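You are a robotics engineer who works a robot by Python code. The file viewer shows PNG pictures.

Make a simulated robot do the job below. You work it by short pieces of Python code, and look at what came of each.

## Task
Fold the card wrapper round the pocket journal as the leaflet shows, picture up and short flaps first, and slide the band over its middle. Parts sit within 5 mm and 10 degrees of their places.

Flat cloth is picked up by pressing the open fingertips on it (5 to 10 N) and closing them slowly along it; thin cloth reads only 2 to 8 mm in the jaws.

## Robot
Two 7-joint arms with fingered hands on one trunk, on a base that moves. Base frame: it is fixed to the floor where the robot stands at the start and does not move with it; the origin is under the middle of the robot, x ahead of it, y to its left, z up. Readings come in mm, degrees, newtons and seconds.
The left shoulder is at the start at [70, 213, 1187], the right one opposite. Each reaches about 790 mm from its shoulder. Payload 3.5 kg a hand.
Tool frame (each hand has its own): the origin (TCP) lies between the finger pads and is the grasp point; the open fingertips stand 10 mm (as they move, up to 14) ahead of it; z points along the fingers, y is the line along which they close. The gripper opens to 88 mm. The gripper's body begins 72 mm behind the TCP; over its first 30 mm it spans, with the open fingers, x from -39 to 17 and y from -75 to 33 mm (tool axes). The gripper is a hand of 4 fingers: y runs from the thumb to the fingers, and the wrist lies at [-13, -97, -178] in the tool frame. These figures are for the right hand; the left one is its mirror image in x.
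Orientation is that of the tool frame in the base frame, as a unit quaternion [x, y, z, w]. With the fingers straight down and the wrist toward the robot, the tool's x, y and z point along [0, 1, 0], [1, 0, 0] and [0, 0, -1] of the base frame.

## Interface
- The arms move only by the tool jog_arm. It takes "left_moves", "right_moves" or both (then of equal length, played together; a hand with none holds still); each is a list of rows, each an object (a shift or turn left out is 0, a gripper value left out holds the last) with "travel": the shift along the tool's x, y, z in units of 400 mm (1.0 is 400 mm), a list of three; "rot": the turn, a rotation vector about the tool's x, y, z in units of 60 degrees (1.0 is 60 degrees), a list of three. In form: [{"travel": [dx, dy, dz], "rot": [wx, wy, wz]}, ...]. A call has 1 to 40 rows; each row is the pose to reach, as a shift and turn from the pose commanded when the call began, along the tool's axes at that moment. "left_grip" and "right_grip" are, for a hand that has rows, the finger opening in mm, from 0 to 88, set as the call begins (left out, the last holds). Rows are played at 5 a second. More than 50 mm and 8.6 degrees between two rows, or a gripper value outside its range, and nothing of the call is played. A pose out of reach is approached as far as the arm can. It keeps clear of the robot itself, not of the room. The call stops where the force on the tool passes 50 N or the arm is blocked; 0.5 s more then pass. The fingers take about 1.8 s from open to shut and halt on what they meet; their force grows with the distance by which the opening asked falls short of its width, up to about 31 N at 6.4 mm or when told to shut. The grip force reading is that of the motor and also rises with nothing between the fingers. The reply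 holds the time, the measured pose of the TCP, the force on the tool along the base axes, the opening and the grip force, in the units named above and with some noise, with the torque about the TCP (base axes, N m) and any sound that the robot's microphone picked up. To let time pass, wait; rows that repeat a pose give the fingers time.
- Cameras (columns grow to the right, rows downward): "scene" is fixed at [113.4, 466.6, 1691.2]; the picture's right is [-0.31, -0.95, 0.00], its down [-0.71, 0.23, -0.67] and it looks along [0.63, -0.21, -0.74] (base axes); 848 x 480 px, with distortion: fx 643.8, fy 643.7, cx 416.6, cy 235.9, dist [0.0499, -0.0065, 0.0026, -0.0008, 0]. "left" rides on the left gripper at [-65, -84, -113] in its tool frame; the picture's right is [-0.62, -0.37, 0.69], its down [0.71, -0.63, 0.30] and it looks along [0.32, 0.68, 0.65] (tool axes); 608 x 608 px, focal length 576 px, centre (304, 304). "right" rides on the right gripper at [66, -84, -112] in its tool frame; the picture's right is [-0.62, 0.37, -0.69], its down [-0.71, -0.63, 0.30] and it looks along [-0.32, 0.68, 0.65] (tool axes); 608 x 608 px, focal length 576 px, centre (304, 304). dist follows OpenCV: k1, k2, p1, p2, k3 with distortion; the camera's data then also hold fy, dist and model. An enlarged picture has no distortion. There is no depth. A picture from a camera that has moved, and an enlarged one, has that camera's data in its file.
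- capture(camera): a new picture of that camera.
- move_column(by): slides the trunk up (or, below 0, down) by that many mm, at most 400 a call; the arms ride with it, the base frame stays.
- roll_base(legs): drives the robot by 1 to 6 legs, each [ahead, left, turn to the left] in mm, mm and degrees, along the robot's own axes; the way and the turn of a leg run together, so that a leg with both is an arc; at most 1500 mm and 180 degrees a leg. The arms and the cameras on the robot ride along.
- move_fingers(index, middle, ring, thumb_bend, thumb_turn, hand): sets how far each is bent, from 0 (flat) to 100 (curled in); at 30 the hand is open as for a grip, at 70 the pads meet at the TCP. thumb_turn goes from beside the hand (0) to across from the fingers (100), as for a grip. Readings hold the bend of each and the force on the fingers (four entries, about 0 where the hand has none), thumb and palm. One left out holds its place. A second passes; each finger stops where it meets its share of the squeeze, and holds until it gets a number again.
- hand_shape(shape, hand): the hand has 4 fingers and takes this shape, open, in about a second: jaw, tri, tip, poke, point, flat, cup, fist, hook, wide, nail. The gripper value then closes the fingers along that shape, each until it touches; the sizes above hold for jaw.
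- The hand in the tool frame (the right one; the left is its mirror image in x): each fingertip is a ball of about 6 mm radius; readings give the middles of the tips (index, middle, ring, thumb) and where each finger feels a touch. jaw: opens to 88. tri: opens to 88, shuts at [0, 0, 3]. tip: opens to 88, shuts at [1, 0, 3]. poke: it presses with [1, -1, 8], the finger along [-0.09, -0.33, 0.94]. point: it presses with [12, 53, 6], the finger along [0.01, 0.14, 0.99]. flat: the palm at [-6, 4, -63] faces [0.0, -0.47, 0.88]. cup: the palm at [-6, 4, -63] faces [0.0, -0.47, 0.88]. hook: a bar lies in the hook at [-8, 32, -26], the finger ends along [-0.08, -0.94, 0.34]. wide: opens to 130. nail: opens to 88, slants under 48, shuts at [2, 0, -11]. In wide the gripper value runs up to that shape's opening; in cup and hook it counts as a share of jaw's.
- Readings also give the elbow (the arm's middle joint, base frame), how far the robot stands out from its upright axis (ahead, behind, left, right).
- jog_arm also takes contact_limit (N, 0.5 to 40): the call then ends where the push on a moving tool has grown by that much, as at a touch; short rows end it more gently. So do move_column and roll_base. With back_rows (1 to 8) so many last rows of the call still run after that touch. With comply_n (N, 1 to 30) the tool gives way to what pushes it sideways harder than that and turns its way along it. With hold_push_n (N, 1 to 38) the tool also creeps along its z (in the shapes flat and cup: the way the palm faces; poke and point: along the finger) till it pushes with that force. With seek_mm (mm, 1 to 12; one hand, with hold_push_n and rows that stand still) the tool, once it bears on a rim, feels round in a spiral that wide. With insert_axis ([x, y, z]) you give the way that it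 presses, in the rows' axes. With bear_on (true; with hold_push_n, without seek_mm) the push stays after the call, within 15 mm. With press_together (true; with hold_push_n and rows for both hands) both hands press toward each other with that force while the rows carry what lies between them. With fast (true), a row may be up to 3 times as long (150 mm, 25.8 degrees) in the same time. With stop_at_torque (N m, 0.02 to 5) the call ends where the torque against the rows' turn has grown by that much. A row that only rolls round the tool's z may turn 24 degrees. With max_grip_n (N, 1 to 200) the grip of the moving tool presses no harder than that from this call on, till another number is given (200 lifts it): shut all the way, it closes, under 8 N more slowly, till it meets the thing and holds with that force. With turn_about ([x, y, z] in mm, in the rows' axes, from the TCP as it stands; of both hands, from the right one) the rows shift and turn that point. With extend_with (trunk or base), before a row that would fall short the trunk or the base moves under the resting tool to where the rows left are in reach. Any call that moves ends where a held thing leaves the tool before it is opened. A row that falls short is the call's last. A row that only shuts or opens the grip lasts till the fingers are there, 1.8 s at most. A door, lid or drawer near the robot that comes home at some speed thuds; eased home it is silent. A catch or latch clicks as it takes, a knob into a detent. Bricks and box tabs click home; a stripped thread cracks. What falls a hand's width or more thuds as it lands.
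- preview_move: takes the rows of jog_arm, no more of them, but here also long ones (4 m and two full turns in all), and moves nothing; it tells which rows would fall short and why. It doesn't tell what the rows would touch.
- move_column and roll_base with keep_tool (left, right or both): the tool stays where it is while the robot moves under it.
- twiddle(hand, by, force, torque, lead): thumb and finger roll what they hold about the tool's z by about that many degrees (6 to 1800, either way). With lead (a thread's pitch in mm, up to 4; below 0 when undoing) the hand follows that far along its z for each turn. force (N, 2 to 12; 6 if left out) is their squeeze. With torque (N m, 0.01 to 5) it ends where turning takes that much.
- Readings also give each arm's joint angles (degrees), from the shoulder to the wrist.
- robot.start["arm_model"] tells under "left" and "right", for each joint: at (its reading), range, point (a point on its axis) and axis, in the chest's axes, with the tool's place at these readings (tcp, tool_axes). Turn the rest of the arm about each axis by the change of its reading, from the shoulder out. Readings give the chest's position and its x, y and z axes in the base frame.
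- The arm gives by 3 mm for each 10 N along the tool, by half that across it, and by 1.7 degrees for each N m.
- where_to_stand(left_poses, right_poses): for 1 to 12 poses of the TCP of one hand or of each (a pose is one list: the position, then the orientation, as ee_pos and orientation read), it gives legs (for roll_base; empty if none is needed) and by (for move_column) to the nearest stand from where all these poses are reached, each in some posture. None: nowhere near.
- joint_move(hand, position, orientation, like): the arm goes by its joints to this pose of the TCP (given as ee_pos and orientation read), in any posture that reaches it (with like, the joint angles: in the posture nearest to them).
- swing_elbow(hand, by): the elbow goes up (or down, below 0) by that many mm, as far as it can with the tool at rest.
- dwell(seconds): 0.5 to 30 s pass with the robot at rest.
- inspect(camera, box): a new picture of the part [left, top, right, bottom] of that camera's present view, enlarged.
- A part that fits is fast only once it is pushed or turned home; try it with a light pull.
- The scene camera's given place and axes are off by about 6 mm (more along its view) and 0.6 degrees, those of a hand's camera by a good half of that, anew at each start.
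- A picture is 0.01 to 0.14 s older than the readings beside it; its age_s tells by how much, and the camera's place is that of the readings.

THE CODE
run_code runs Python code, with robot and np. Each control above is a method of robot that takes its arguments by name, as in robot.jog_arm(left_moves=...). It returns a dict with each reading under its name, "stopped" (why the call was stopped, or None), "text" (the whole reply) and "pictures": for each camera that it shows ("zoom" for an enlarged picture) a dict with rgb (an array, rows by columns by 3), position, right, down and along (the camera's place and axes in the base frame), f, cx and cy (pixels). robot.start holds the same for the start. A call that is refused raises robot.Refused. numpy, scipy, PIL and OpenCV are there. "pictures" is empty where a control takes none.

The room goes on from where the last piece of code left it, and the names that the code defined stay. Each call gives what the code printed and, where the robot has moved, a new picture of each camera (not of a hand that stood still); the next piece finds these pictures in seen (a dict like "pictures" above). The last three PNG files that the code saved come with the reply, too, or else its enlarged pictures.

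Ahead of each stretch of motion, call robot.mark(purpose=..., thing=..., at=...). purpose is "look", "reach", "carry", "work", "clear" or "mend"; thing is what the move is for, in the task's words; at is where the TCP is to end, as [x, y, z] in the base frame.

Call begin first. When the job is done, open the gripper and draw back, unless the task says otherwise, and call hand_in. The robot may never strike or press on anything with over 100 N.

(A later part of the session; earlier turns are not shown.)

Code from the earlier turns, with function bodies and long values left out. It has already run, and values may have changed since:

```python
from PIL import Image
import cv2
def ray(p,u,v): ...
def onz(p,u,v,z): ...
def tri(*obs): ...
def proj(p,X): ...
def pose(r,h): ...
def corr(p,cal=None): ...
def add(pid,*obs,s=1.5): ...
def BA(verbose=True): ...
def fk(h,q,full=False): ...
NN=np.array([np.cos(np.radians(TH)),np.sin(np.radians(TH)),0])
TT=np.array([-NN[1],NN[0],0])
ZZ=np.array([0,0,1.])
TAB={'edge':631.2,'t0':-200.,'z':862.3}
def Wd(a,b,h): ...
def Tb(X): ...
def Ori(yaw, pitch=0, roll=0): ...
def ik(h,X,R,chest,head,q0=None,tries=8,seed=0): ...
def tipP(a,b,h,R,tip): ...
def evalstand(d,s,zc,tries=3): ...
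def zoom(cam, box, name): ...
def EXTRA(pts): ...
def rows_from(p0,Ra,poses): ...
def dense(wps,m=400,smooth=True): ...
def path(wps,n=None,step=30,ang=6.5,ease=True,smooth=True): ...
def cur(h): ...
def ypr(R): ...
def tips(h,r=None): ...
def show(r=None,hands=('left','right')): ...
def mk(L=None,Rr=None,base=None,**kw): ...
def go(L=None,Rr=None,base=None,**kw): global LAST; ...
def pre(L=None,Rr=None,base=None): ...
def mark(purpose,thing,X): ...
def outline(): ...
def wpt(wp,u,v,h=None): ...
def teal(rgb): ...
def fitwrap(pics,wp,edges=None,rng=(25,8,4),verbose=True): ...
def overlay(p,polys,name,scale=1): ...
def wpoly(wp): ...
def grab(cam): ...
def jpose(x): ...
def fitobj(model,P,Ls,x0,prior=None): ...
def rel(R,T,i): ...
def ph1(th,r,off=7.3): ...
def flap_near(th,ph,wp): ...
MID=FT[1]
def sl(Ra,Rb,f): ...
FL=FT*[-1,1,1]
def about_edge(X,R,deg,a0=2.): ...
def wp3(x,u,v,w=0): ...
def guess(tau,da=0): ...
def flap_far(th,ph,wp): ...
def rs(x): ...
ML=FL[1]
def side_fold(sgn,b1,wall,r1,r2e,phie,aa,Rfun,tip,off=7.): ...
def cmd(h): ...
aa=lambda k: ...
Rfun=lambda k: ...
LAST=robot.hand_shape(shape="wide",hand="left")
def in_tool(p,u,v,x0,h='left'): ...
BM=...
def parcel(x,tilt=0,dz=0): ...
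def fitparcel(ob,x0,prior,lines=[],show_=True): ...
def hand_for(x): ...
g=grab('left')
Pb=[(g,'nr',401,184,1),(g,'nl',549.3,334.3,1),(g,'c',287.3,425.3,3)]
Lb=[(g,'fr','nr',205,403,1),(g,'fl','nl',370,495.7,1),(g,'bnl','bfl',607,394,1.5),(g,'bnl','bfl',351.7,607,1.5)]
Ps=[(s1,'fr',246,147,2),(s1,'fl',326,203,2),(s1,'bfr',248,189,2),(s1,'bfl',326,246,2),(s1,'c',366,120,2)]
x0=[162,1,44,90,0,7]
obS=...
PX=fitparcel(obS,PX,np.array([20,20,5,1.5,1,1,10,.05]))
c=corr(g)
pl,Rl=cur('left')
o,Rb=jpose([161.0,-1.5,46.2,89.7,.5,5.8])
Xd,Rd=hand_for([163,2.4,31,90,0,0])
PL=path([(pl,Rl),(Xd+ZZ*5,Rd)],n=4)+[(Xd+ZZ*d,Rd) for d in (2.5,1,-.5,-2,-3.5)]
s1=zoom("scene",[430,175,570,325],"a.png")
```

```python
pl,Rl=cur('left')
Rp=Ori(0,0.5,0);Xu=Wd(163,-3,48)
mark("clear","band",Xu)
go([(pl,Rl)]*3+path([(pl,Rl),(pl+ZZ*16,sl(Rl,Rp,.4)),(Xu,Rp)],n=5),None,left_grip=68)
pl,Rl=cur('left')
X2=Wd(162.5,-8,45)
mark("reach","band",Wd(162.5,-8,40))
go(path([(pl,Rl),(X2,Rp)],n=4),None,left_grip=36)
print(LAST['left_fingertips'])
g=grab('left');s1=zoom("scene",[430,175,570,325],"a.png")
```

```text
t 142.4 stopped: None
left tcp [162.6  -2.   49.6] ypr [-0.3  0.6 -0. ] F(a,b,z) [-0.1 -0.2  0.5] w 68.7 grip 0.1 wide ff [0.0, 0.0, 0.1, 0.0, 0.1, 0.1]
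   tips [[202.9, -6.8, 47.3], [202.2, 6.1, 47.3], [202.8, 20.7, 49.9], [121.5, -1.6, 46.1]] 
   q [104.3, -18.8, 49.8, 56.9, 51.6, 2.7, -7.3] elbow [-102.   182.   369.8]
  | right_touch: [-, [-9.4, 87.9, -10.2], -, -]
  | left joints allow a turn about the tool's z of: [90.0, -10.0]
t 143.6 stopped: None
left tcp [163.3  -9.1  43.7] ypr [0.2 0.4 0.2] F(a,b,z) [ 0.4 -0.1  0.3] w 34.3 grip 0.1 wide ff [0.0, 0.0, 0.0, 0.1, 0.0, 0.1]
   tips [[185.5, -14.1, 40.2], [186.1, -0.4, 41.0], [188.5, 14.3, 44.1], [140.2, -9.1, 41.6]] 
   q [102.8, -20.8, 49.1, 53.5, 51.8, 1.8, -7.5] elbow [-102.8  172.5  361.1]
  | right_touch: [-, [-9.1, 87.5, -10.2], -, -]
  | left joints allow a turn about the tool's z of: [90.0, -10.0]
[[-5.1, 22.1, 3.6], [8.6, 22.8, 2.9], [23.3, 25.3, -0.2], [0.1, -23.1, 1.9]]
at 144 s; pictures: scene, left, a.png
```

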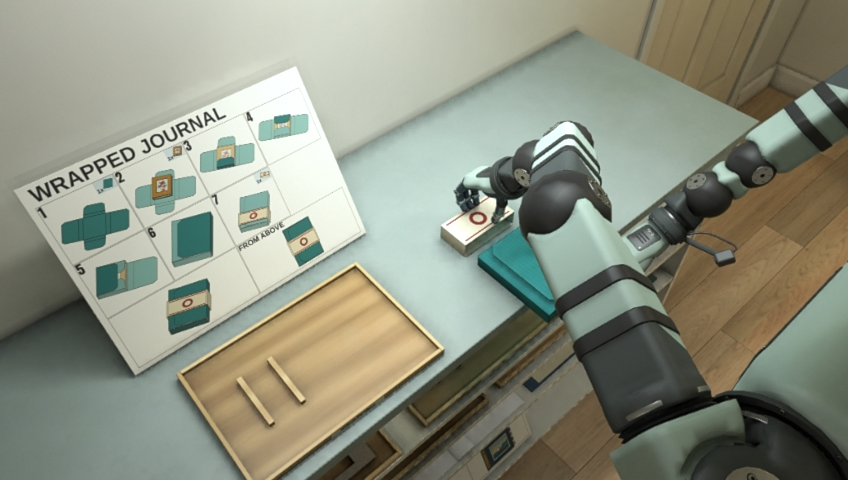

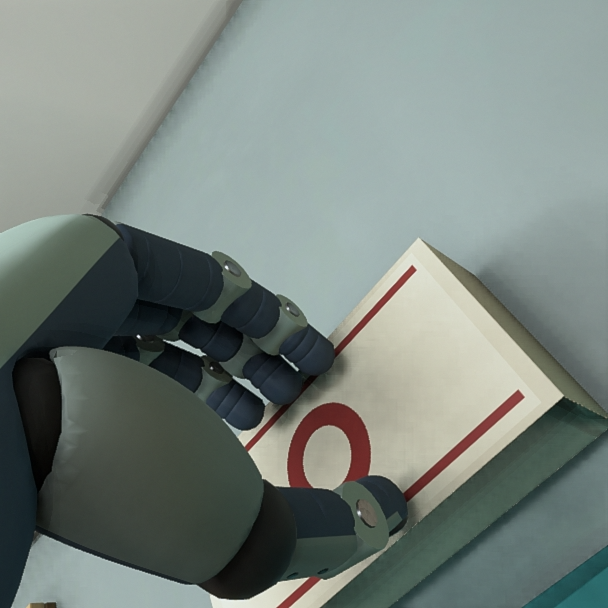

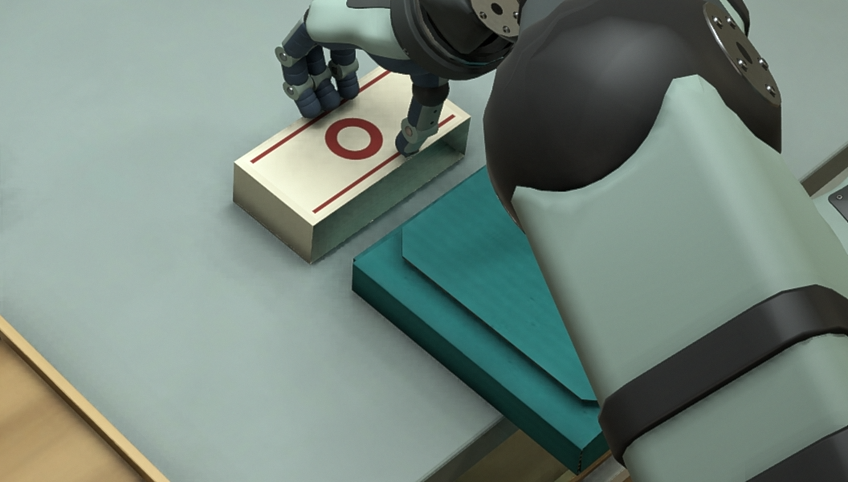

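```python
pri=np.array([20,20,.3,10,.2,.2]);x0=[163,2,31,90,0,0]
Ps=[(s1,'fr',234,163,2),(s1,'fl',314,226,2),(s1,'bfr',233,201,2),(s1,'bfl',311,264,2),(s1,'c',354,138.5,2),(s1,'nl',470,117,2),(s1,'bnl',465,155,2)]
bS=fitobj(BM,Ps,[],x0,prior=pri)
bL=fitobj(BM,[(g,'nr',419,238,1),(g,'nl',564,397,1)],[(g,'fl','nl',324,607,1),(g,'bnl','bfl',607,427,2),(g,'bnl','bfl',381,607,2)],x0,prior=pri)
obS=[(s1,k,u,v,2.5) for k,(u,v) in dict(wl=(353,259),blf=(352,291),tln=(581,450),bln=(579,476),k1f=(402,226),k2f=(402,257),k2n=(585,400)).items()]
PX=fitparcel(obS,PX,np.array([20,20,5,1.5,1,1,10,.05]))
pl,Rl=cur('left');Rp=Ori(0,0.5,-1.5)
X3=Wd(163,-9,43.7)
mark("reach","band",X3-ZZ*3)
go([(X3-ZZ*d,Rp) for d in (1.5,3,4.5,6,7.5)],None,contact_limit=2.5)
print(LAST['left_fingertips'])
```

```text
pose [165.81, 0.89, 31.0, 90.43, -0.01, -0.0] sd [0.53, 0.54, 0.3, 0.48, 0.19, 0.2] res [0.3, -0.2, -0.2, -0.0, 0.1, 0.2, -0.2, 0.3, -0.1, 0.3, 0.4, -0.5, -0.2, 0.0, 0.1, -0.1, -0.0, 0.0, -0.1, -0.0]
pose [165.46, 3.66, 31.2, 90.04, 0.13, -0.2] sd [0.24, 0.18, 0.28, 0.2, 0.19, 0.19] res [1.1, 1.6, -0.3, -0.9, 1.3, 0.2, 1.9, 0.1, 0.1, 0.7, 0.0, 0.7, -1.0]
a,b,yaw,leanL,leanR,leanF,flap,tilt [30.59, 1.38, 0.3, 2.82, 1.82, 2.39, 2.17, -0.0] sd [0.74, 0.77, 0.45, 1.16, 0.87, 0.84, 1.05, 0.05]
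  res [0.2, -0.1, -0.0, -0.0, 0.3, -0.1, 0.2, 0.3, -0.1, 0.7, 0.2, -0.4, -0.7, -0.4, 0.0, -0.0, 0.0, 0.3, 0.3, 0.1, 0.3, 0.0]
t 144.8 stopped: stopped in row 3 (left hand): the force on the tool changed by as much as was asked; the commanded pose now lies on the row's line, as far along as the tool got
left tcp [164.2  -8.8  42.3] ypr [-0.2  0.7 -1.5] F(a,b,z) [-0.6  0.5 -0.1] w 36.3 grip 0.0 wide ff [0.1, 0.0, 0.0, 0.1, 0.1, 0.1]
   tips [[188.6, -13.7, 39.6], [188.3, -0.2, 39.3], [189.6, 14.4, 42.2], [139.1, -8.1, 40.2]] 
   q [102.8, -19.1, 49.6, 55.6, 50.2, 3.1, -6.9] elbow [-100.7  180.9  363.7]
  | right_touch: [-, [-8.6, 89.1, -12.2], -, -]
  | left joints allow a turn about the tool's z of: [90.0, -10.0]
  | stopped in row 3 (left hand): the force on the tool changed by as much as was asked; the commanded pose now lies on the row's line, as far along as the tool got
[[-4.7, 24.4, 3.1], [8.8, 24.0, 3.0], [23.3, 25.3, -0.2], [0.7, -25.1, 1.8]]
at 145 s; pictures: scene
```

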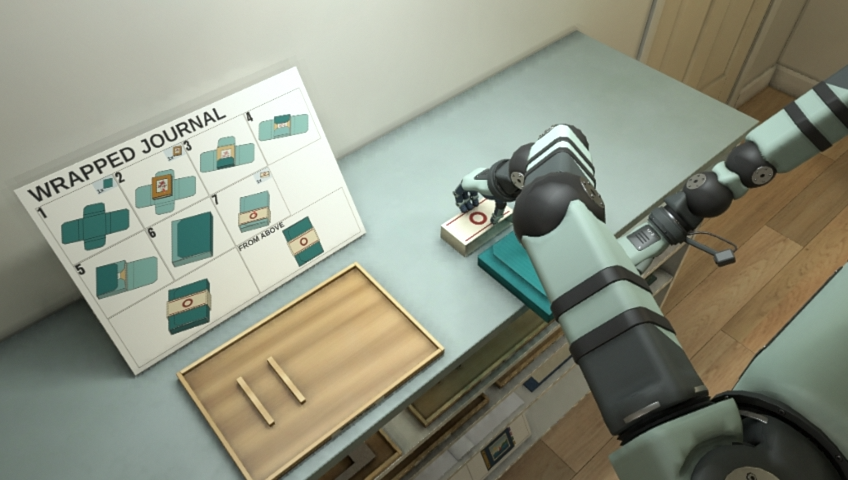

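```python
pl,Rl=cur('left')
Xa=pl+NN*3.0;Xe=Xa-NN*20+TT*0.5
mark("work","band",Xe)
go([(Xa,Rp),(Xa-ZZ*1.5,Rp)]+[(Xa-ZZ*2.5,Rp)]*4+path([(Xa-ZZ*2.5,Rp),(Xe-ZZ*2.5,Rp)],n=7),None,hold_push_n=5)
print(LAST['left_fingertips'])
g=grab('left');s1=zoom("scene",[450,195,550,285],"a.png");l1=zoom("left",[428,300,608,520],"b.png")
```

```text
t 147.9 stopped: None
left tcp [147.8  -7.6  41.7] ypr [-0.   1.2 -1.4] F(a,b,z) [ 1.3 -0.6  5.1] w 36.2 grip 0.1 wide ff [0.0, 5.6, 0.1, 0.0, 0.0, 0.0]
   tips [[172.3, -12.4, 39.2], [172.9, 1.3, 38.3], [173.1, 15.7, 41.8], [122.8, -7.0, 39.3]] 
   q [104.5, -17.8, 50.8, 62.1, 51.3, 6.6, -3.5] elbow [-99.8 185.6 372.9]
  | left_touch: [-, [11.0, 23.6, 9.3], -, -]
  | right_touch: [-, [-8.8, 88.1, -10.4], -, -]
  | left joints allow a turn about the tool's z of: [100.0, -10.0]
[[-4.7, 24.4, 3.1], [9.0, 25.0, 3.7], [23.3, 25.3, -0.2], [0.7, -25.1, 1.8]]
at 148 s; pictures: scene, left, a.png, b.png
```

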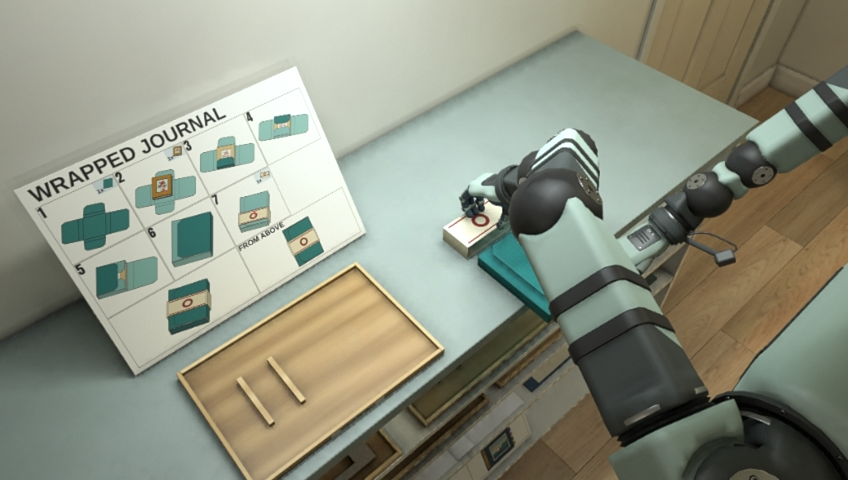

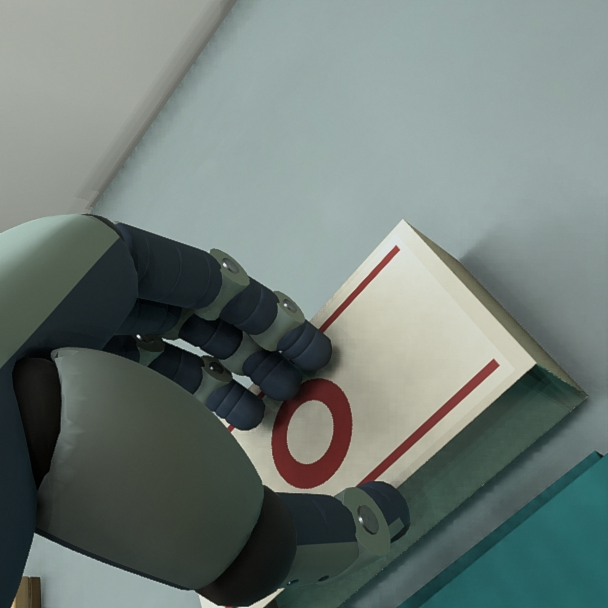

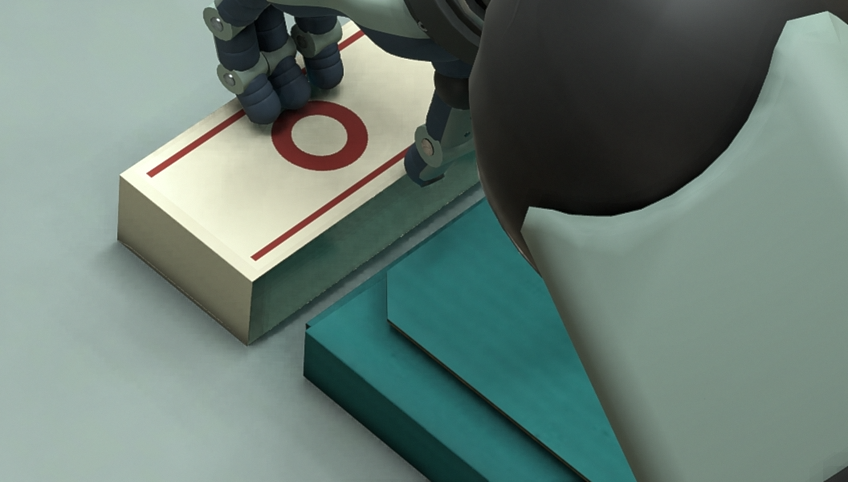

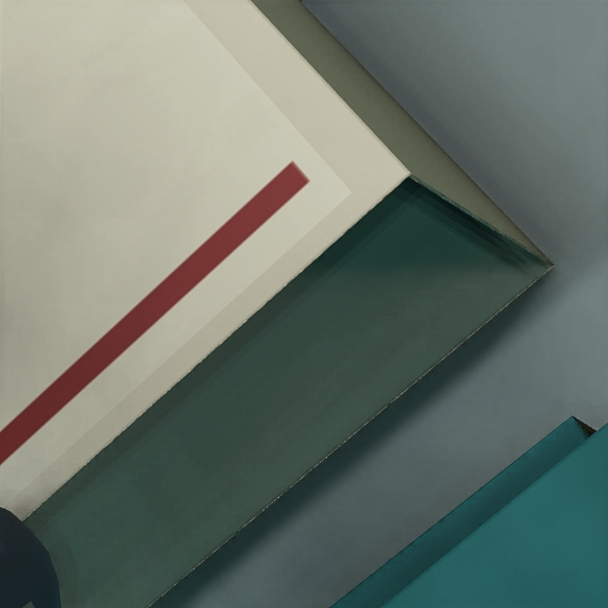

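```python
bL=fitobj(BM,[(g,'nr',404,219,1),(l1,'nl',410,176,2),(l1,'bnl',554,265,3)],[(l1,'fl','nl',24,518,2),(l1,'bnl','bfl',148,607,3)],[155,2,31,90,0,0],prior=pri)
bS=fitobj(BM,[(s1,'fr',120,175,3),(s1,'fl',252,282,3),(s1,'bfr',117,239,3),(s1,'bfl',248,345,3),(s1,'c',320,135.5,3)],[],[155,2,31,90,0,0],prior=pri)
c=corr(l1);print('wall top right',Tb(onz(c,574,416,TAB['z']+21.6)),Tb(onz(c,330,607,TAB['z']+21.6)),'top flap far edge',Tb(onz(c,607,423,TAB['z']+27.5)),Tb(onz(c,382,607,TAB['z']+28)))
c=corr(s1);print('scene: wall top left',Tb(onz(c,306,324,TAB['z']+21.6)),'left top',Tb(onz(c,309,330,TAB['z']+24.5)),'base',Tb(onz(c,303,376,TAB['z'])))
pl,Rl=cur('left');Rw=Ori(0,-11,2);MW=np.array([9,68.5,-8.7])
Xw=tipP(bL[0]+3,4,42,Rw,MW);print(Tb(Xw))
PL=[(pl+ZZ*6,Rl)]+path([(pl+ZZ*6,Rl),(pl+ZZ*13-NN*20,sl(Rl,Rw,.4)),(Xw+ZZ*3,Rw)],n=7)+[(Xw,Rw)]
r=robot.preview_move(**mk(PL,base={'left':cmd('left')}));print(r['text'][:100])
mark("mend","band",Xw)
if 'every row is in reach' in r['text']: go(PL,None,base={'left':cmd('left')},left_grip=124);print(LAST['left_fingertips'])
```

```text
pose [157.8, 3.72, 31.05, 90.0, 0.06, -0.03] sd [0.23, 0.14, 0.28, 0.21, 0.18, 0.17] res [0.2, 0.4, 0.0, -0.4, -0.1, 0.5, -0.1, -0.4, 0.1, 0.1, 0.2, -0.0, 0.3, -0.2]
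pose [159.62, 1.35, 31.0, 90.35, 0.0, -0.01] sd [0.84, 0.55, 0.3, 0.77, 0.2, 0.2] res [0.1, -0.1, 0.1, -0.3, 0.3, 0.2, -0.3, 0.1, -0.2, 0.0, 0.2, -0.0, 0.0, 0.0, 0.0, -0.0]
wall top right [109.6 -51.6  21.6] [109.8 -27.1  21.6] top flap far edge [105.9 -53.9  27.5] [105.4 -32.6  28. ]
scene: wall top left [111.2  54.5  21.6] left top [107.2  57.4  24.5] base [108.7  56.3   0. ]
[91.9 -5.2 46.2]
every row is in reach
left fingertips at the last pose, as now bent (base frame): [[769.0, 103.0, 89
t 150.2 stopped: None
left tcp [90.4 -6.  44.7] ypr [ -0.  -11.4   1.7] F(a,b,z) [-0.8  1.1 -0.2] w 123.7 grip 0.0 wide ff [0.0, 0.0, 0.0, 0.0, 0.1, 0.0]
   tips [[158.2, -11.4, 40.7], [159.4, 3.6, 39.3], [159.7, 17.3, 43.4], [25.8, -6.2, 68.7]] 
   q [107.3, -18.0, 55.0, 65.4, 58.6, -5.3, -3.2] elbow [-105.3  186.4  388.1]
  | right_touch: [-, [-8.6, 88.4, -11.5], -, -]
  | left joints allow a turn about the tool's z of: [100.0, -10.0]
[[-5.5, 67.3, -9.7], [9.4, 68.8, -8.1], [23.2, 68.3, -11.8], [0.5, -68.0, -10.8]]
at 150 s; pictures: scene, left
```

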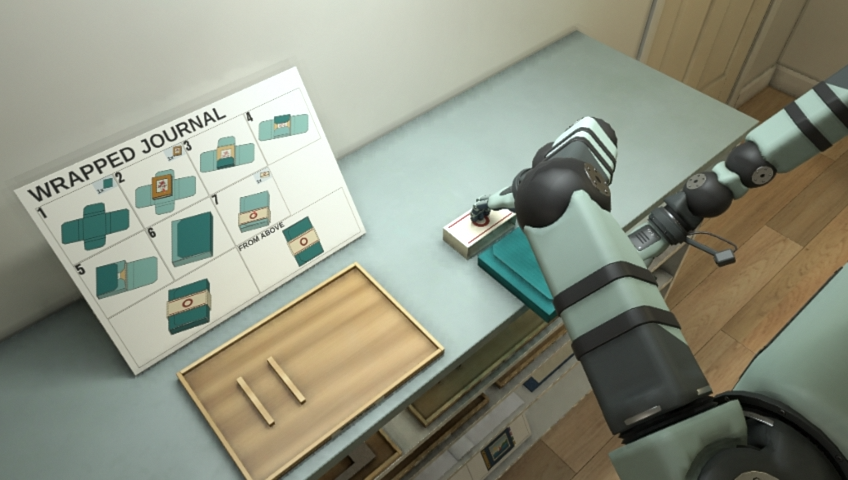

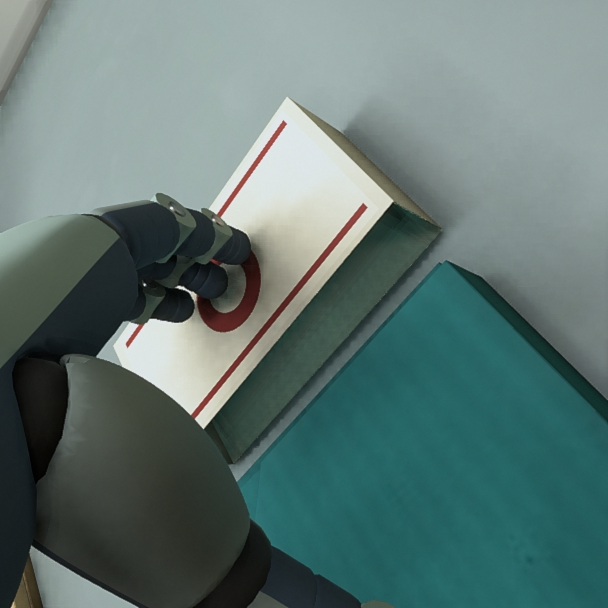

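```python
g=grab('left');l1=zoom("left",[370,180,500,310],"a.png");l2=zoom("left",[180,390,290,500],"b.png")
```

```text
at 150 s; pictures: a.png, b.png
```

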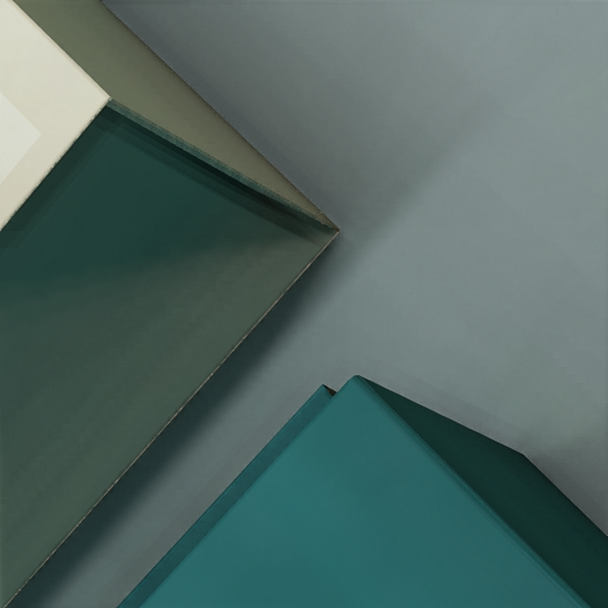

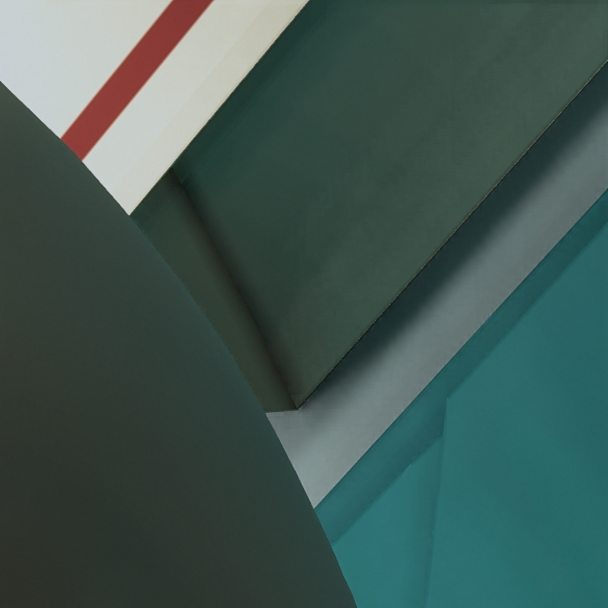

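```python
z0=TAB['z'];c=corr(l1);c2=corr(l2);cg=corr(g)
print('band near right top',Tb(onz(c,110,97,z0+31)),'bottom',Tb(onz(c,340,231,z0)),'near left bottom',Tb(onz(c2,298,410,z0)),'far right top',Tb(onz(cg,289,97,z0+31)),'far left',Tb(onz(cg,113,348,z0+31)))
print('parcel right top',Tb(onz(c,359,376,z0+27.3)),Tb(onz(c,581,607,z0+27.3)),Tb(onz(cg,607,424,z0+27.3)),'right base',Tb(onz(c,525,455,z0)),Tb(onz(cg,607,402,z0)),'far wall top',Tb(onz(c,324,385,z0+21.6)),Tb(onz(c2,315,508,z0+21.6)),'flap corner',Tb(onz(c2,447,398,z0+28)))
```

```text
band near right top [130.  -54.8  31. ] bottom [129.7 -54.8   0. ] near left bottom [129.2  65.    0. ] far right top [189.9 -54.8  31. ] far left [189.8  66.4  31. ]
parcel right top [107.1 -53.   27.3] [ 88.3 -52.7  27.3] [ 52.8 -52.6  27.3] right base [108.5 -52.7   0. ] [ 60.  -52.2   0. ] far wall top [111.3 -50.3  21.6] [111.6  49.2  21.6] flap corner [106.8  31.5  28. ]
at 150 s; pictures: none, as the robot has not moved
```

```python
pl,Rl=cur('left');Rw=Ori(0,-11,4.5)
Xa=pl-ZZ*1.5;Xe=Xa-NN*14.5-TT*1.5
mark("work","band",Xe)
go([(Xa,Rw)]*6+path([(Xa,Rw),(Xe,Rw)],n=6),None,hold_push_n=4.5)
print(LAST['left_fingertips']);show(hands=['right'])
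g=grab('left');l1=zoom("left",[350,160,490,300],"a.png");s1=zoom("scene",[450,195,550,285],"b.png")
```

```text
t 152.9 stopped: None
left tcp [76.4 -8.2 41.5] ypr [  0.  -10.3   5.1] F(a,b,z) [1.2 0.  4.5] w 124.8 grip 0.1 wide ff [0.0, 4.1, 0.0, 0.0, 0.1, 0.0]
   tips [[144.4, -13.5, 38.5], [146.1, 0.9, 38.7], [145.7, 15.0, 42.9], [11.5, -9.7, 64.2]] 
   q [107.9, -20.7, 54.5, 66.7, 61.4, -4.4, -1.0] elbow [-110.6  173.2  388.4]
  | left_touch: [-, [6.0, 72.9, -3.7], -, -]
  | right_touch: [-, [-9.0, 88.3, -11.3], -, -]
  | left joints allow a turn about the tool's z of: [110.0, -10.0]
[[-5.5, 67.3, -9.7], [8.8, 69.2, -9.0], [23.2, 68.3, -11.8], [0.5, -68.0, -10.8]]
t 152.9 stopped: None
right tcp [-71.4 -74.7  -3.8] ypr [72.2 14.  -0.2] F(a,b,z) [-0.4  0.1  0.2] w 0.0 grip 0.1 flat ff [0.1, 0.5, 0.0, 0.0, 0.0, 0.1]
   tips [[-58.4, -1.2, 34.9], [-37.7, 0.6, 34.3], [-22.0, -11.6, 35.6], [-92.6, -28.3, 47.3]] 
   q [115.4, 58.3, 18.6, 124.0, -6.4, -7.3, -114.0] elbow [-210.  -374.4  364.1]
  | left_touch: [-, [6.0, 72.9, -3.7], -, -]
  | right_touch: [-, [-9.0, 88.3, -11.3], -, -]
  | left joints allow a turn about the tool's z of: [110.0, -10.0]
at 153 s; pictures: scene, left, a.png, b.png
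```

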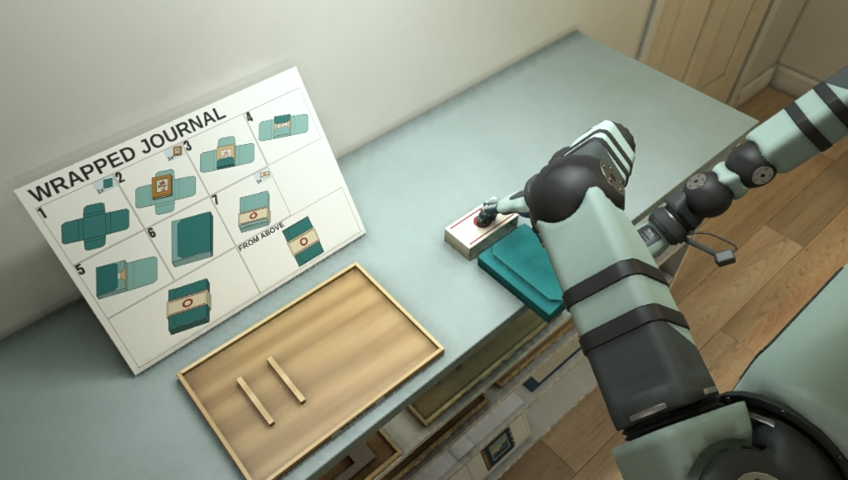

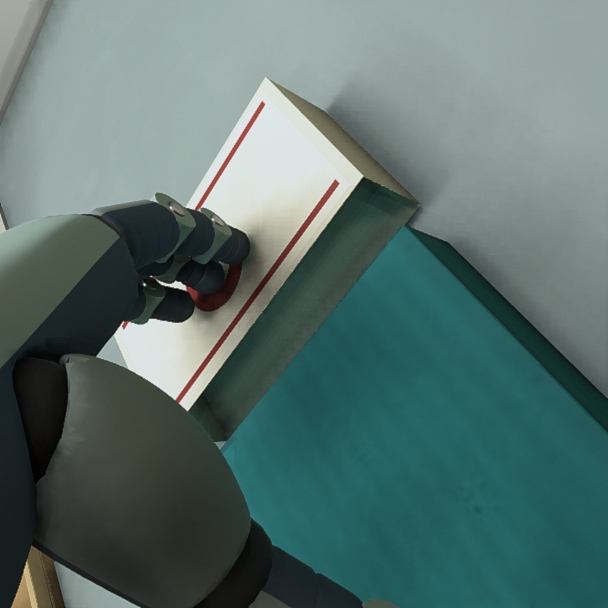

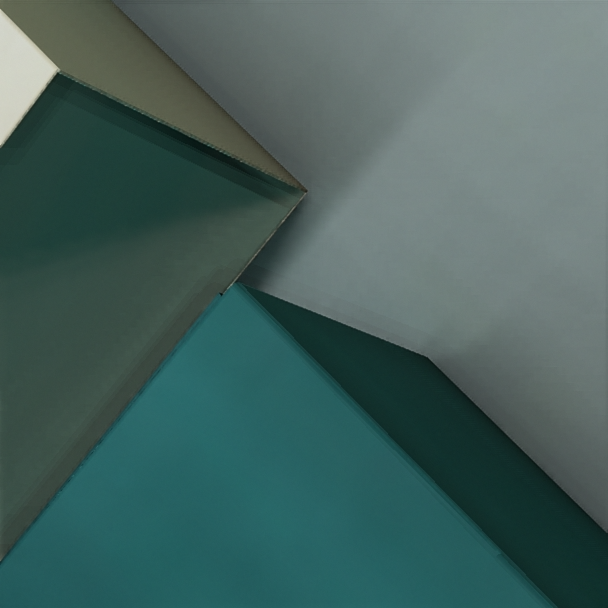

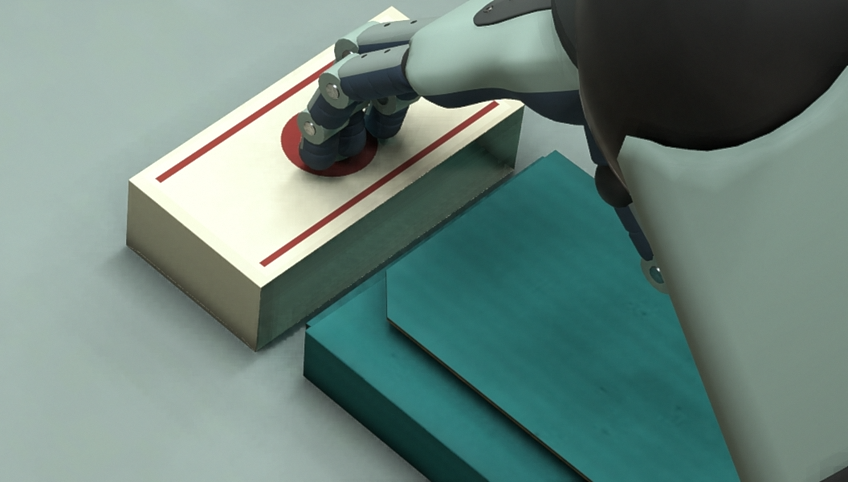

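```python
c=corr(l1);cg=corr(g)
bn=Tb(onz(c,58,71,z0+31));print('band near right top',bn,'bottom',Tb(onz(c,307,191,z0)),'far right',Tb(onz(cg,266,78,z0+31)),'near left edge',Tb(onz(cg,187,410,z0+31)),'parcel right top',Tb(onz(c,237,282,z0+27.3)),'base',Tb(onz(c,429,357,z0)))
pl,Rl=cur('left');Rw=Ori(0,-8,0);print(rel(Rw,FL,1))
Xw=tipP(bn[0]+33,2,45,Rw,ML);print(Tb(Xw),Tb(pl))
Xw[2]=max(Xw[2],pl[2]+5)
mark("mend","band",Xw)
go([(pl+ZZ*5,Rl)]+path([(pl+ZZ*5,Rl),(Xw,Rw)],n=3),None,base={'left':cmd('left')})
LAST=robot.hand_shape(shape="flat",hand="left");show(hands=['left'])
```

```text
band near right top [125.6 -55.   31. ] bottom [125.4 -55.1   0. ] far right [186.6 -54.9  31. ] near left edge [126.6  46.9  31. ] parcel right top [106.8 -52.8  27.3] base [108.4 -52.7   0. ]
[[-7.6, -19.3, 7.0], [0.0, 0.0, 0.0], [-4.6, 18.3, 6.8], [-38.5, -42.9, 30.0]]
[68.4 -7.4 42.1] [76.4 -8.2 41.5]
t 154.1 stopped: None
left tcp [67.7 -6.8 46.6] ypr [ 0.1 -8.7 -0.3] F(a,b,z) [ 0.   0.3 -0.6] w 123.8 grip 0.1 wide ff [0.0, 0.0, 0.1, 0.0, 0.0, 0.1]
   tips [[135.7, -12.2, 45.9], [135.6, 2.3, 44.5], [136.9, 16.5, 47.7], [2.1, -6.3, 67.6]] 
   q [109.5, -14.7, 57.7, 77.5, 58.6, 2.3, 4.4] elbow [-99.2 200.4 396.2]
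  | right_touch: [-, [-8.8, 87.9, -11.2], -, -]
  | left joints allow a turn about the tool's z of: [120.0, -20.0]
t 155.0 stopped: None
left tcp [67.6 -6.6 46.3] ypr [ 0.1 -8.7 -0.3] F(a,b,z) [ 0.9 -0.2 -0.7] w 80.8 grip 0.0 flat ff [0.0, 0.0, 0.0, 0.0, 0.1, 0.0]
   tips [[150.3, -16.1, 54.3], [156.9, 3.3, 48.7], [149.3, 20.4, 52.1], [115.2, -51.4, 78.5]] 
   q [109.4, -14.7, 57.7, 77.5, 58.6, 2.3, 4.4] elbow [-99.2 200.4 396.2]
  | right_touch: [-, [-9.0, 87.4, -10.1], -, -]
at 155 s; pictures: scene, left
```

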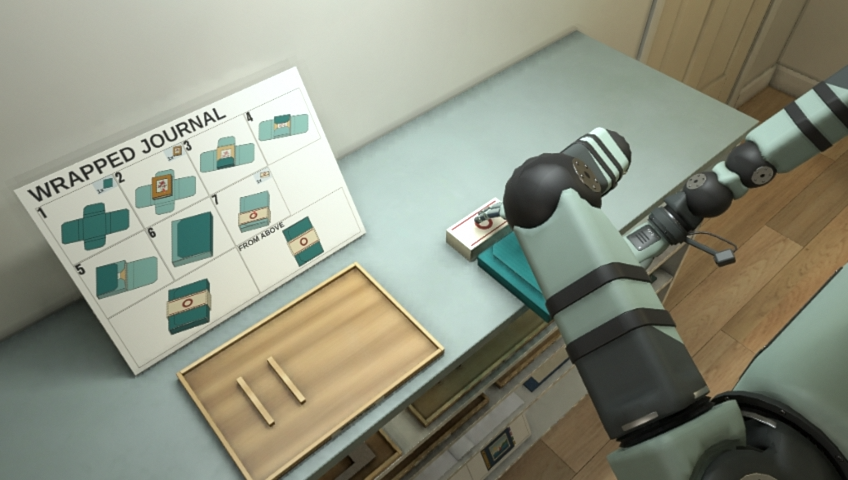

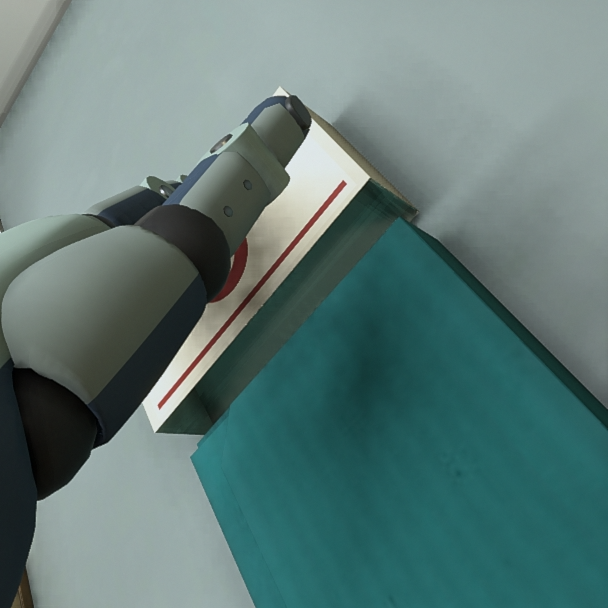

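```python
g=grab('left');cg=corr(g)
print('band left top',Tb(onz(cg,156,433,z0+31)),'right top',Tb(onz(cg,371,179,z0+31)),'parcel left top',Tb(onz(cg,191,457,z0+24.5)),'right top',Tb(onz(cg,400,217,z0+27.3)))
pl,Rl=cur('left');Rw=Ori(0,-8,0)
Xa=tipP(157,2,40,Rw,ML)
mark("work","band",Xa-NN*10.5)
go(path([(pl,Rl),(Xa,Rw)],n=3),None)
pl,Rl=cur('left');Xa=pl-ZZ*1.5;Xe=Xa-NN*10.5-TT*1.3
dn=lambda R:[float(v) for v in R.T@np.array([0,0,-1.])]
go([(Xa,Rl)]*6+path([(Xa,Rl),(Xe,Rl)],n=6),None,hold_push_n=4,insert_axis=dn(Rl))
g=grab('left');l1=zoom("left",[340,150,480,290],"a.png");l2=zoom("left",[120,370,260,510],"b.png")
```

```text
band left top [120.4  63.5  31. ] right top [120.  -55.8  31. ] parcel left top [106.1  58.7  24.5] right top [105.3 -53.6  27.3]
t 156.1 stopped: None
left tcp [67.8 -8.1 36.5] ypr [-0.1 -8.2 -0.2] F(a,b,z) [ 0.6  0.1 -1. ] w 0.0 grip 0.0 flat ff [0.0, 0.1, 0.0, 0.0, 0.1, 0.0]
   tips [[150.3, -18.1, 45.9], [158.2, 0.6, 39.4], [151.2, 20.1, 43.7], [120.8, -42.1, 68.2]] 
   q [108.3, -15.4, 56.7, 77.1, 58.0, 3.7, 4.7] elbow [-100.4  197.8  390. ]
  | right_touch: [-, [-8.5, 87.7, -11.4], -, -]
  | left joints allow a turn about the tool's z of: [120.0, -20.0]
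t 159.2 stopped: None
left tcp [56.9 -7.5 30.9] ypr [ 0.2 -7.2 -0.2] F(a,b,z) [1.4 0.  4.9] w 0.0 grip 0.0 flat ff [0.0, 5.1, 0.1, 0.0, 0.0, 0.1]
   tips [[139.2, -17.2, 41.8], [147.5, 2.0, 36.2], [140.1, 20.9, 39.7], [109.5, -41.4, 63.6]] 
   q [108.0, -15.7, 56.6, 79.5, 58.4, 6.1, 7.2] elbow [-102.4  196.4  390.3]
  | left_touch: [-, [7.8, 91.7, -13.6], -, -]
  | right_touch: [-, [-9.3, 87.6, -11.5], -, -]
  | left joints allow a turn about the tool's z of: [130.0, -20.0]
at 159 s; pictures: scene, left, a.png, b.png
```

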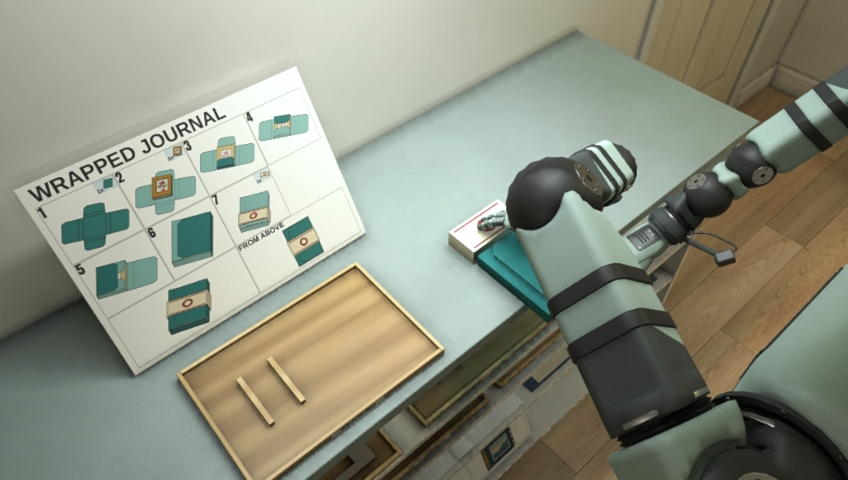

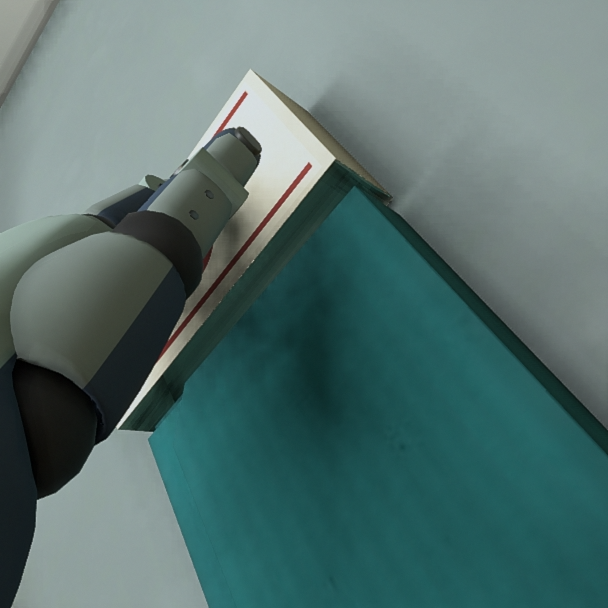

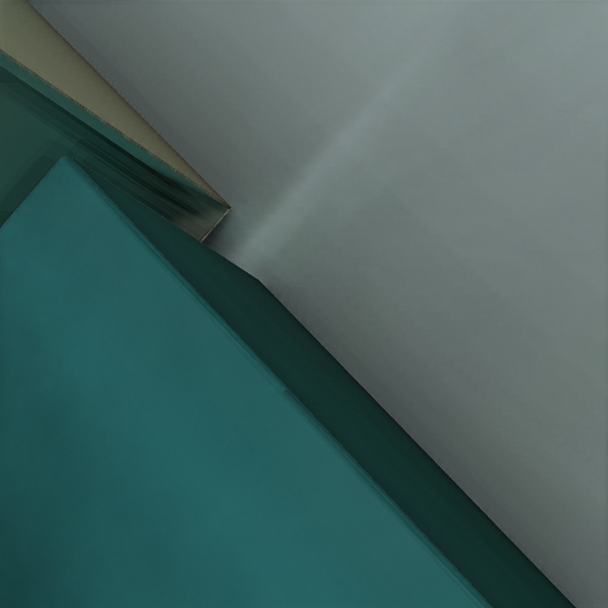

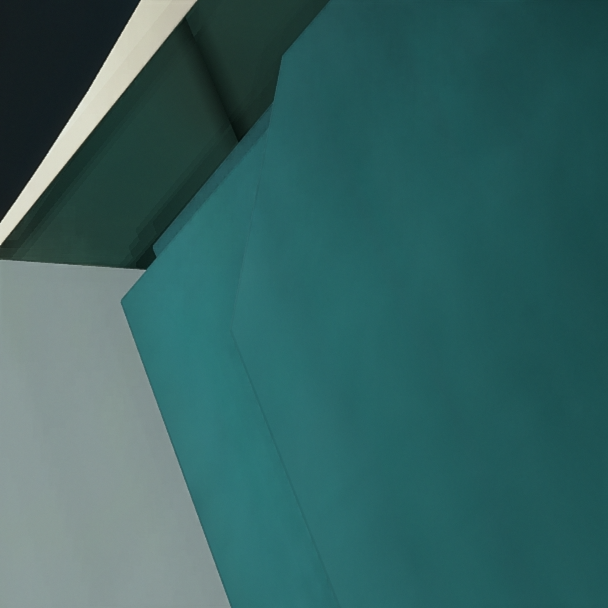

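```python
c=corr(l1);c2=corr(l2);cg=corr(g)
print('band right top',Tb(onz(cg,335,160,z0+31)),'right bottom',Tb(onz(c,231,208,z0)),'left top',Tb(onz(cg,117,429,z0+31)),'far right',Tb(onz(cg,251,69,z0+31)))
print('parcel right top',Tb(onz(c,66,155,z0+27.3)),'right base',Tb(onz(c,260,279,z0)),Tb(onz(cg,607,430,z0)),'left top',Tb(onz(c2,121,301,z0+24.5)),Tb(onz(cg,208,607,z0+24.5)),'far wall top left',Tb(onz(c2,153,248,z0+21.6)))
s1=zoom("scene",[440,220,520,285],"a.png")
```

```text
band right top [117.2 -54.3  31. ] right bottom [116.7 -54.8   0. ] left top [117.7  67.4  31. ] far right [178.7 -54.7  31. ]
parcel right top [108.1 -52.9  27.3] right base [110.2 -52.7   0. ] [ 22.7 -52.4   0. ] left top [109.   61.7  24.5] [48.4 62.1 24.5] far wall top left [112.7  59.2  21.6]
at 159 s; pictures: a.png
```

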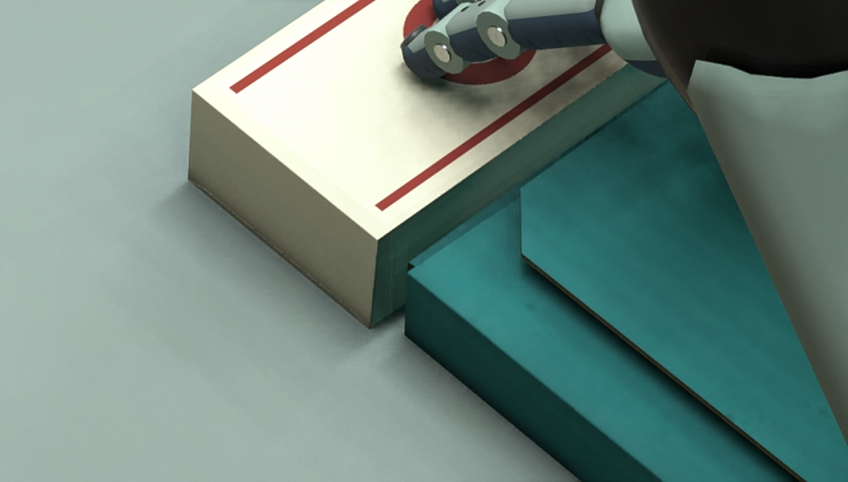

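```python
print(LAST['left_fingertips'])
pr,Rr=cur('right')
Xe=pr-ZZ*4.8-NN*1.0
mark("work","wrapped journal",Xe)
go(None,path([(pr,Rr),(Xe,Rr)],n=4)+[(Xe,Rr)]*2)
g=grab('left');l1=zoom("left",[340,150,480,290],"b.png");s1=zoom("scene",[440,220,520,285],"a.png")
```

```text
[[-10.0, 80.3, -21.1], [9.2, 89.3, -16.6], [28.2, 81.5, -19.2], [-34.1, 48.0, -38.9]]
t 161.6 stopped: None
right tcp [-72.5 -73.2  -8.4] ypr [72.1 14.1 -0.2] F(a,b,z) [-0.7 -0.2  1.4] w 0.0 grip 0.1 flat ff [0.0, 1.4, 0.4, 0.1, 0.0, 0.0]
   tips [[-59.3, 0.1, 30.4], [-39.9, 3.1, 30.3], [-23.0, -10.3, 31.1], [-93.6, -26.9, 42.8]] 
   q [113.8, 57.9, 18.9, 123.5, -7.4, -6.9, -114.5] elbow [-210.6 -372.4  360.5]
  | left_touch: [-, [9.8, 89.9, -12.7], -, -]
  | right_touch: [-, [-8.5, 88.9, -13.3], [-28.0, 80.6, -15.4], -]
  | right joints allow a turn about the tool's z of: [70.0, -80.0]
at 162 s; pictures: scene, right, b.png, a.png
```

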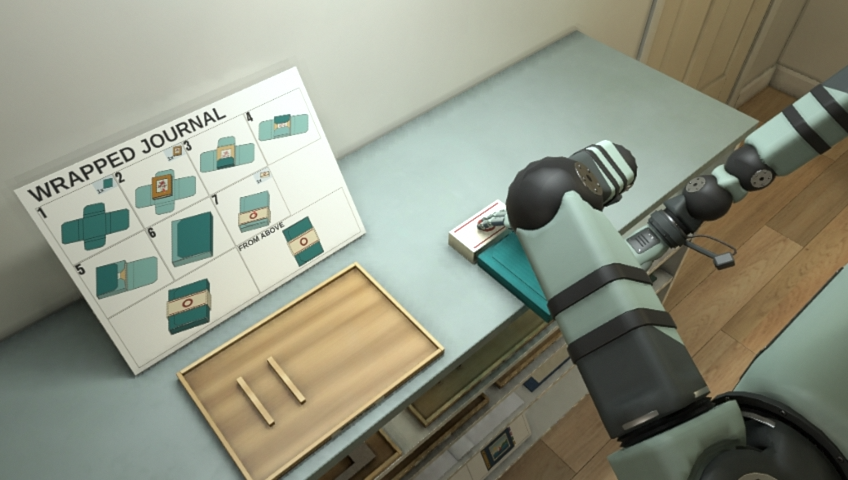

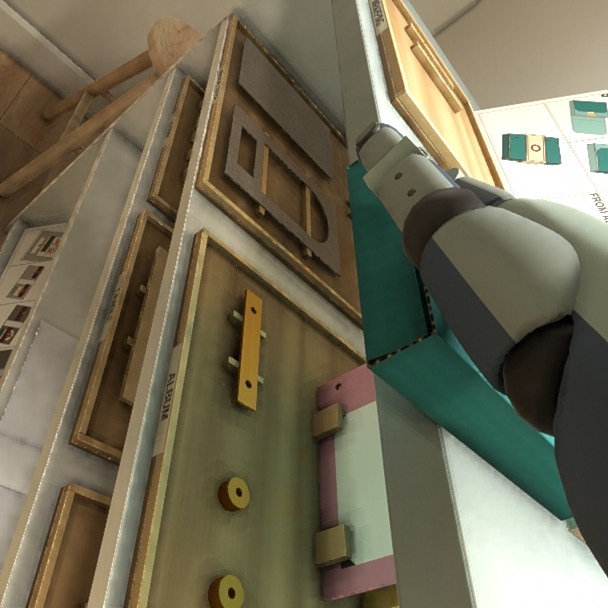

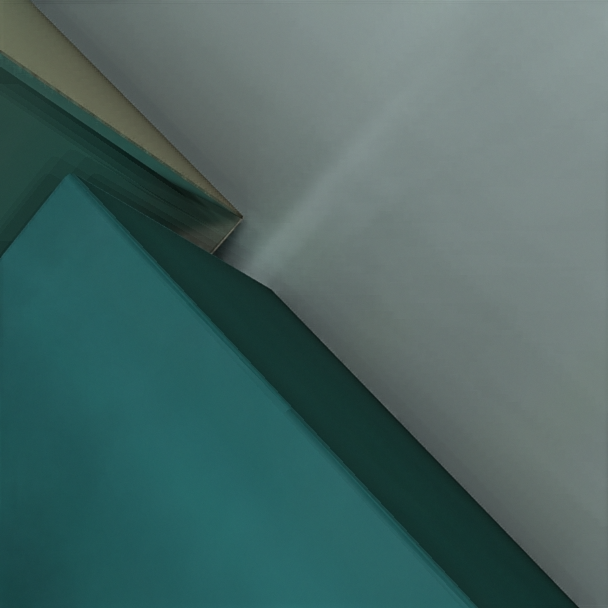

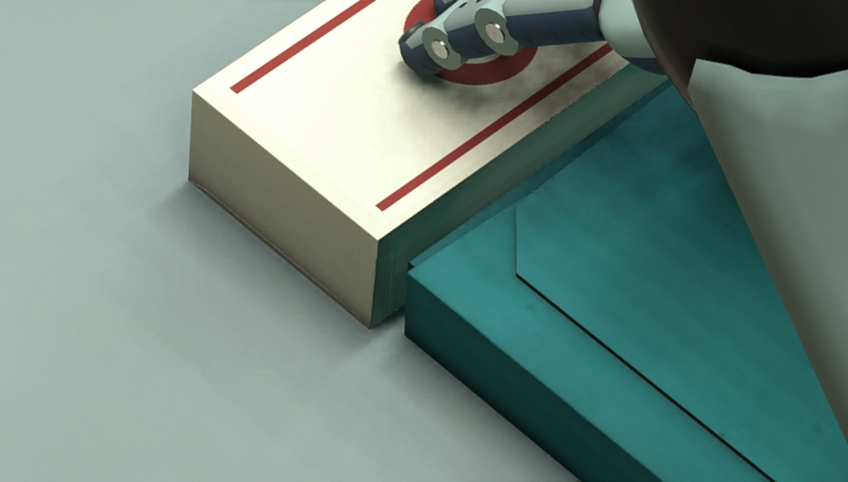

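```python
S_ref=s1
def shift(a,b,box):
    x0,y0,x1,y1=box;A=cv2.cvtColor(a['rgb'],cv2.COLOR_RGB2GRAY).astype(np.float32);B=cv2.cvtColor(b['rgb'],cv2.COLOR_RGB2GRAY).astype(np.float32)
    T=A[y0:y1,x0:x1];m=cv2.matchTemplate(B,T,cv2.TM_CCOEFF_NORMED);_,mx,_,loc=cv2.minMaxLoc(m);return loc[0]-x0,loc[1]-y0,round(mx,2)
pr,Rr=cur('right');R2=Ori(72,14,-4)
Xe=pr+Rr@MID-R2@MID-ZZ*2.2-NN*0.5
go(None,path([(pr,Rr),(Xe,R2)],n=3)+[(Xe,R2)]*2,base={'right':cmd('right')})
s1=zoom("scene",[440,220,520,285],"a.png")
c=corr(s1);X0=Wd(107,57,24.5);print('px per mm up',proj(c,X0+ZZ)-proj(c,X0),'per mm a',proj(c,X0+NN)-proj(c,X0))
print('corner shift',shift(S_ref,s1,(403,262,470,325)))
```

```text
t 163.1 stopped: None
right tcp [-70.6 -73.4 -10.4] ypr [72.4 14.2 -4. ] F(a,b,z) [-0.9  0.7  0.9] w 0.0 grip 0.1 flat ff [0.0, 2.1, 0.0, 0.0, 0.0, 0.1]
   tips [[-60.2, 0.7, 27.8], [-39.7, 3.3, 28.2], [-23.9, -9.5, 30.9], [-95.1, -26.2, 38.5]] 
   q [113.4, 58.5, 18.3, 124.8, -8.7, -3.8, -118.6] elbow [-211.7 -373.5  360.8]
  | left_touch: [-, [8.9, 90.7, -13.1], -, -]
  | right_touch: [-, [-9.0, 88.1, -11.6], -, -]
  | right joints allow a turn about the tool's z of: [70.0, -80.0]
px per mm up [ 0.3 -2.9] per mm a [-3.2 -2.6]
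corner shift (6, -13, 0.99)
at 163 s; pictures: scene, right, a.png
```

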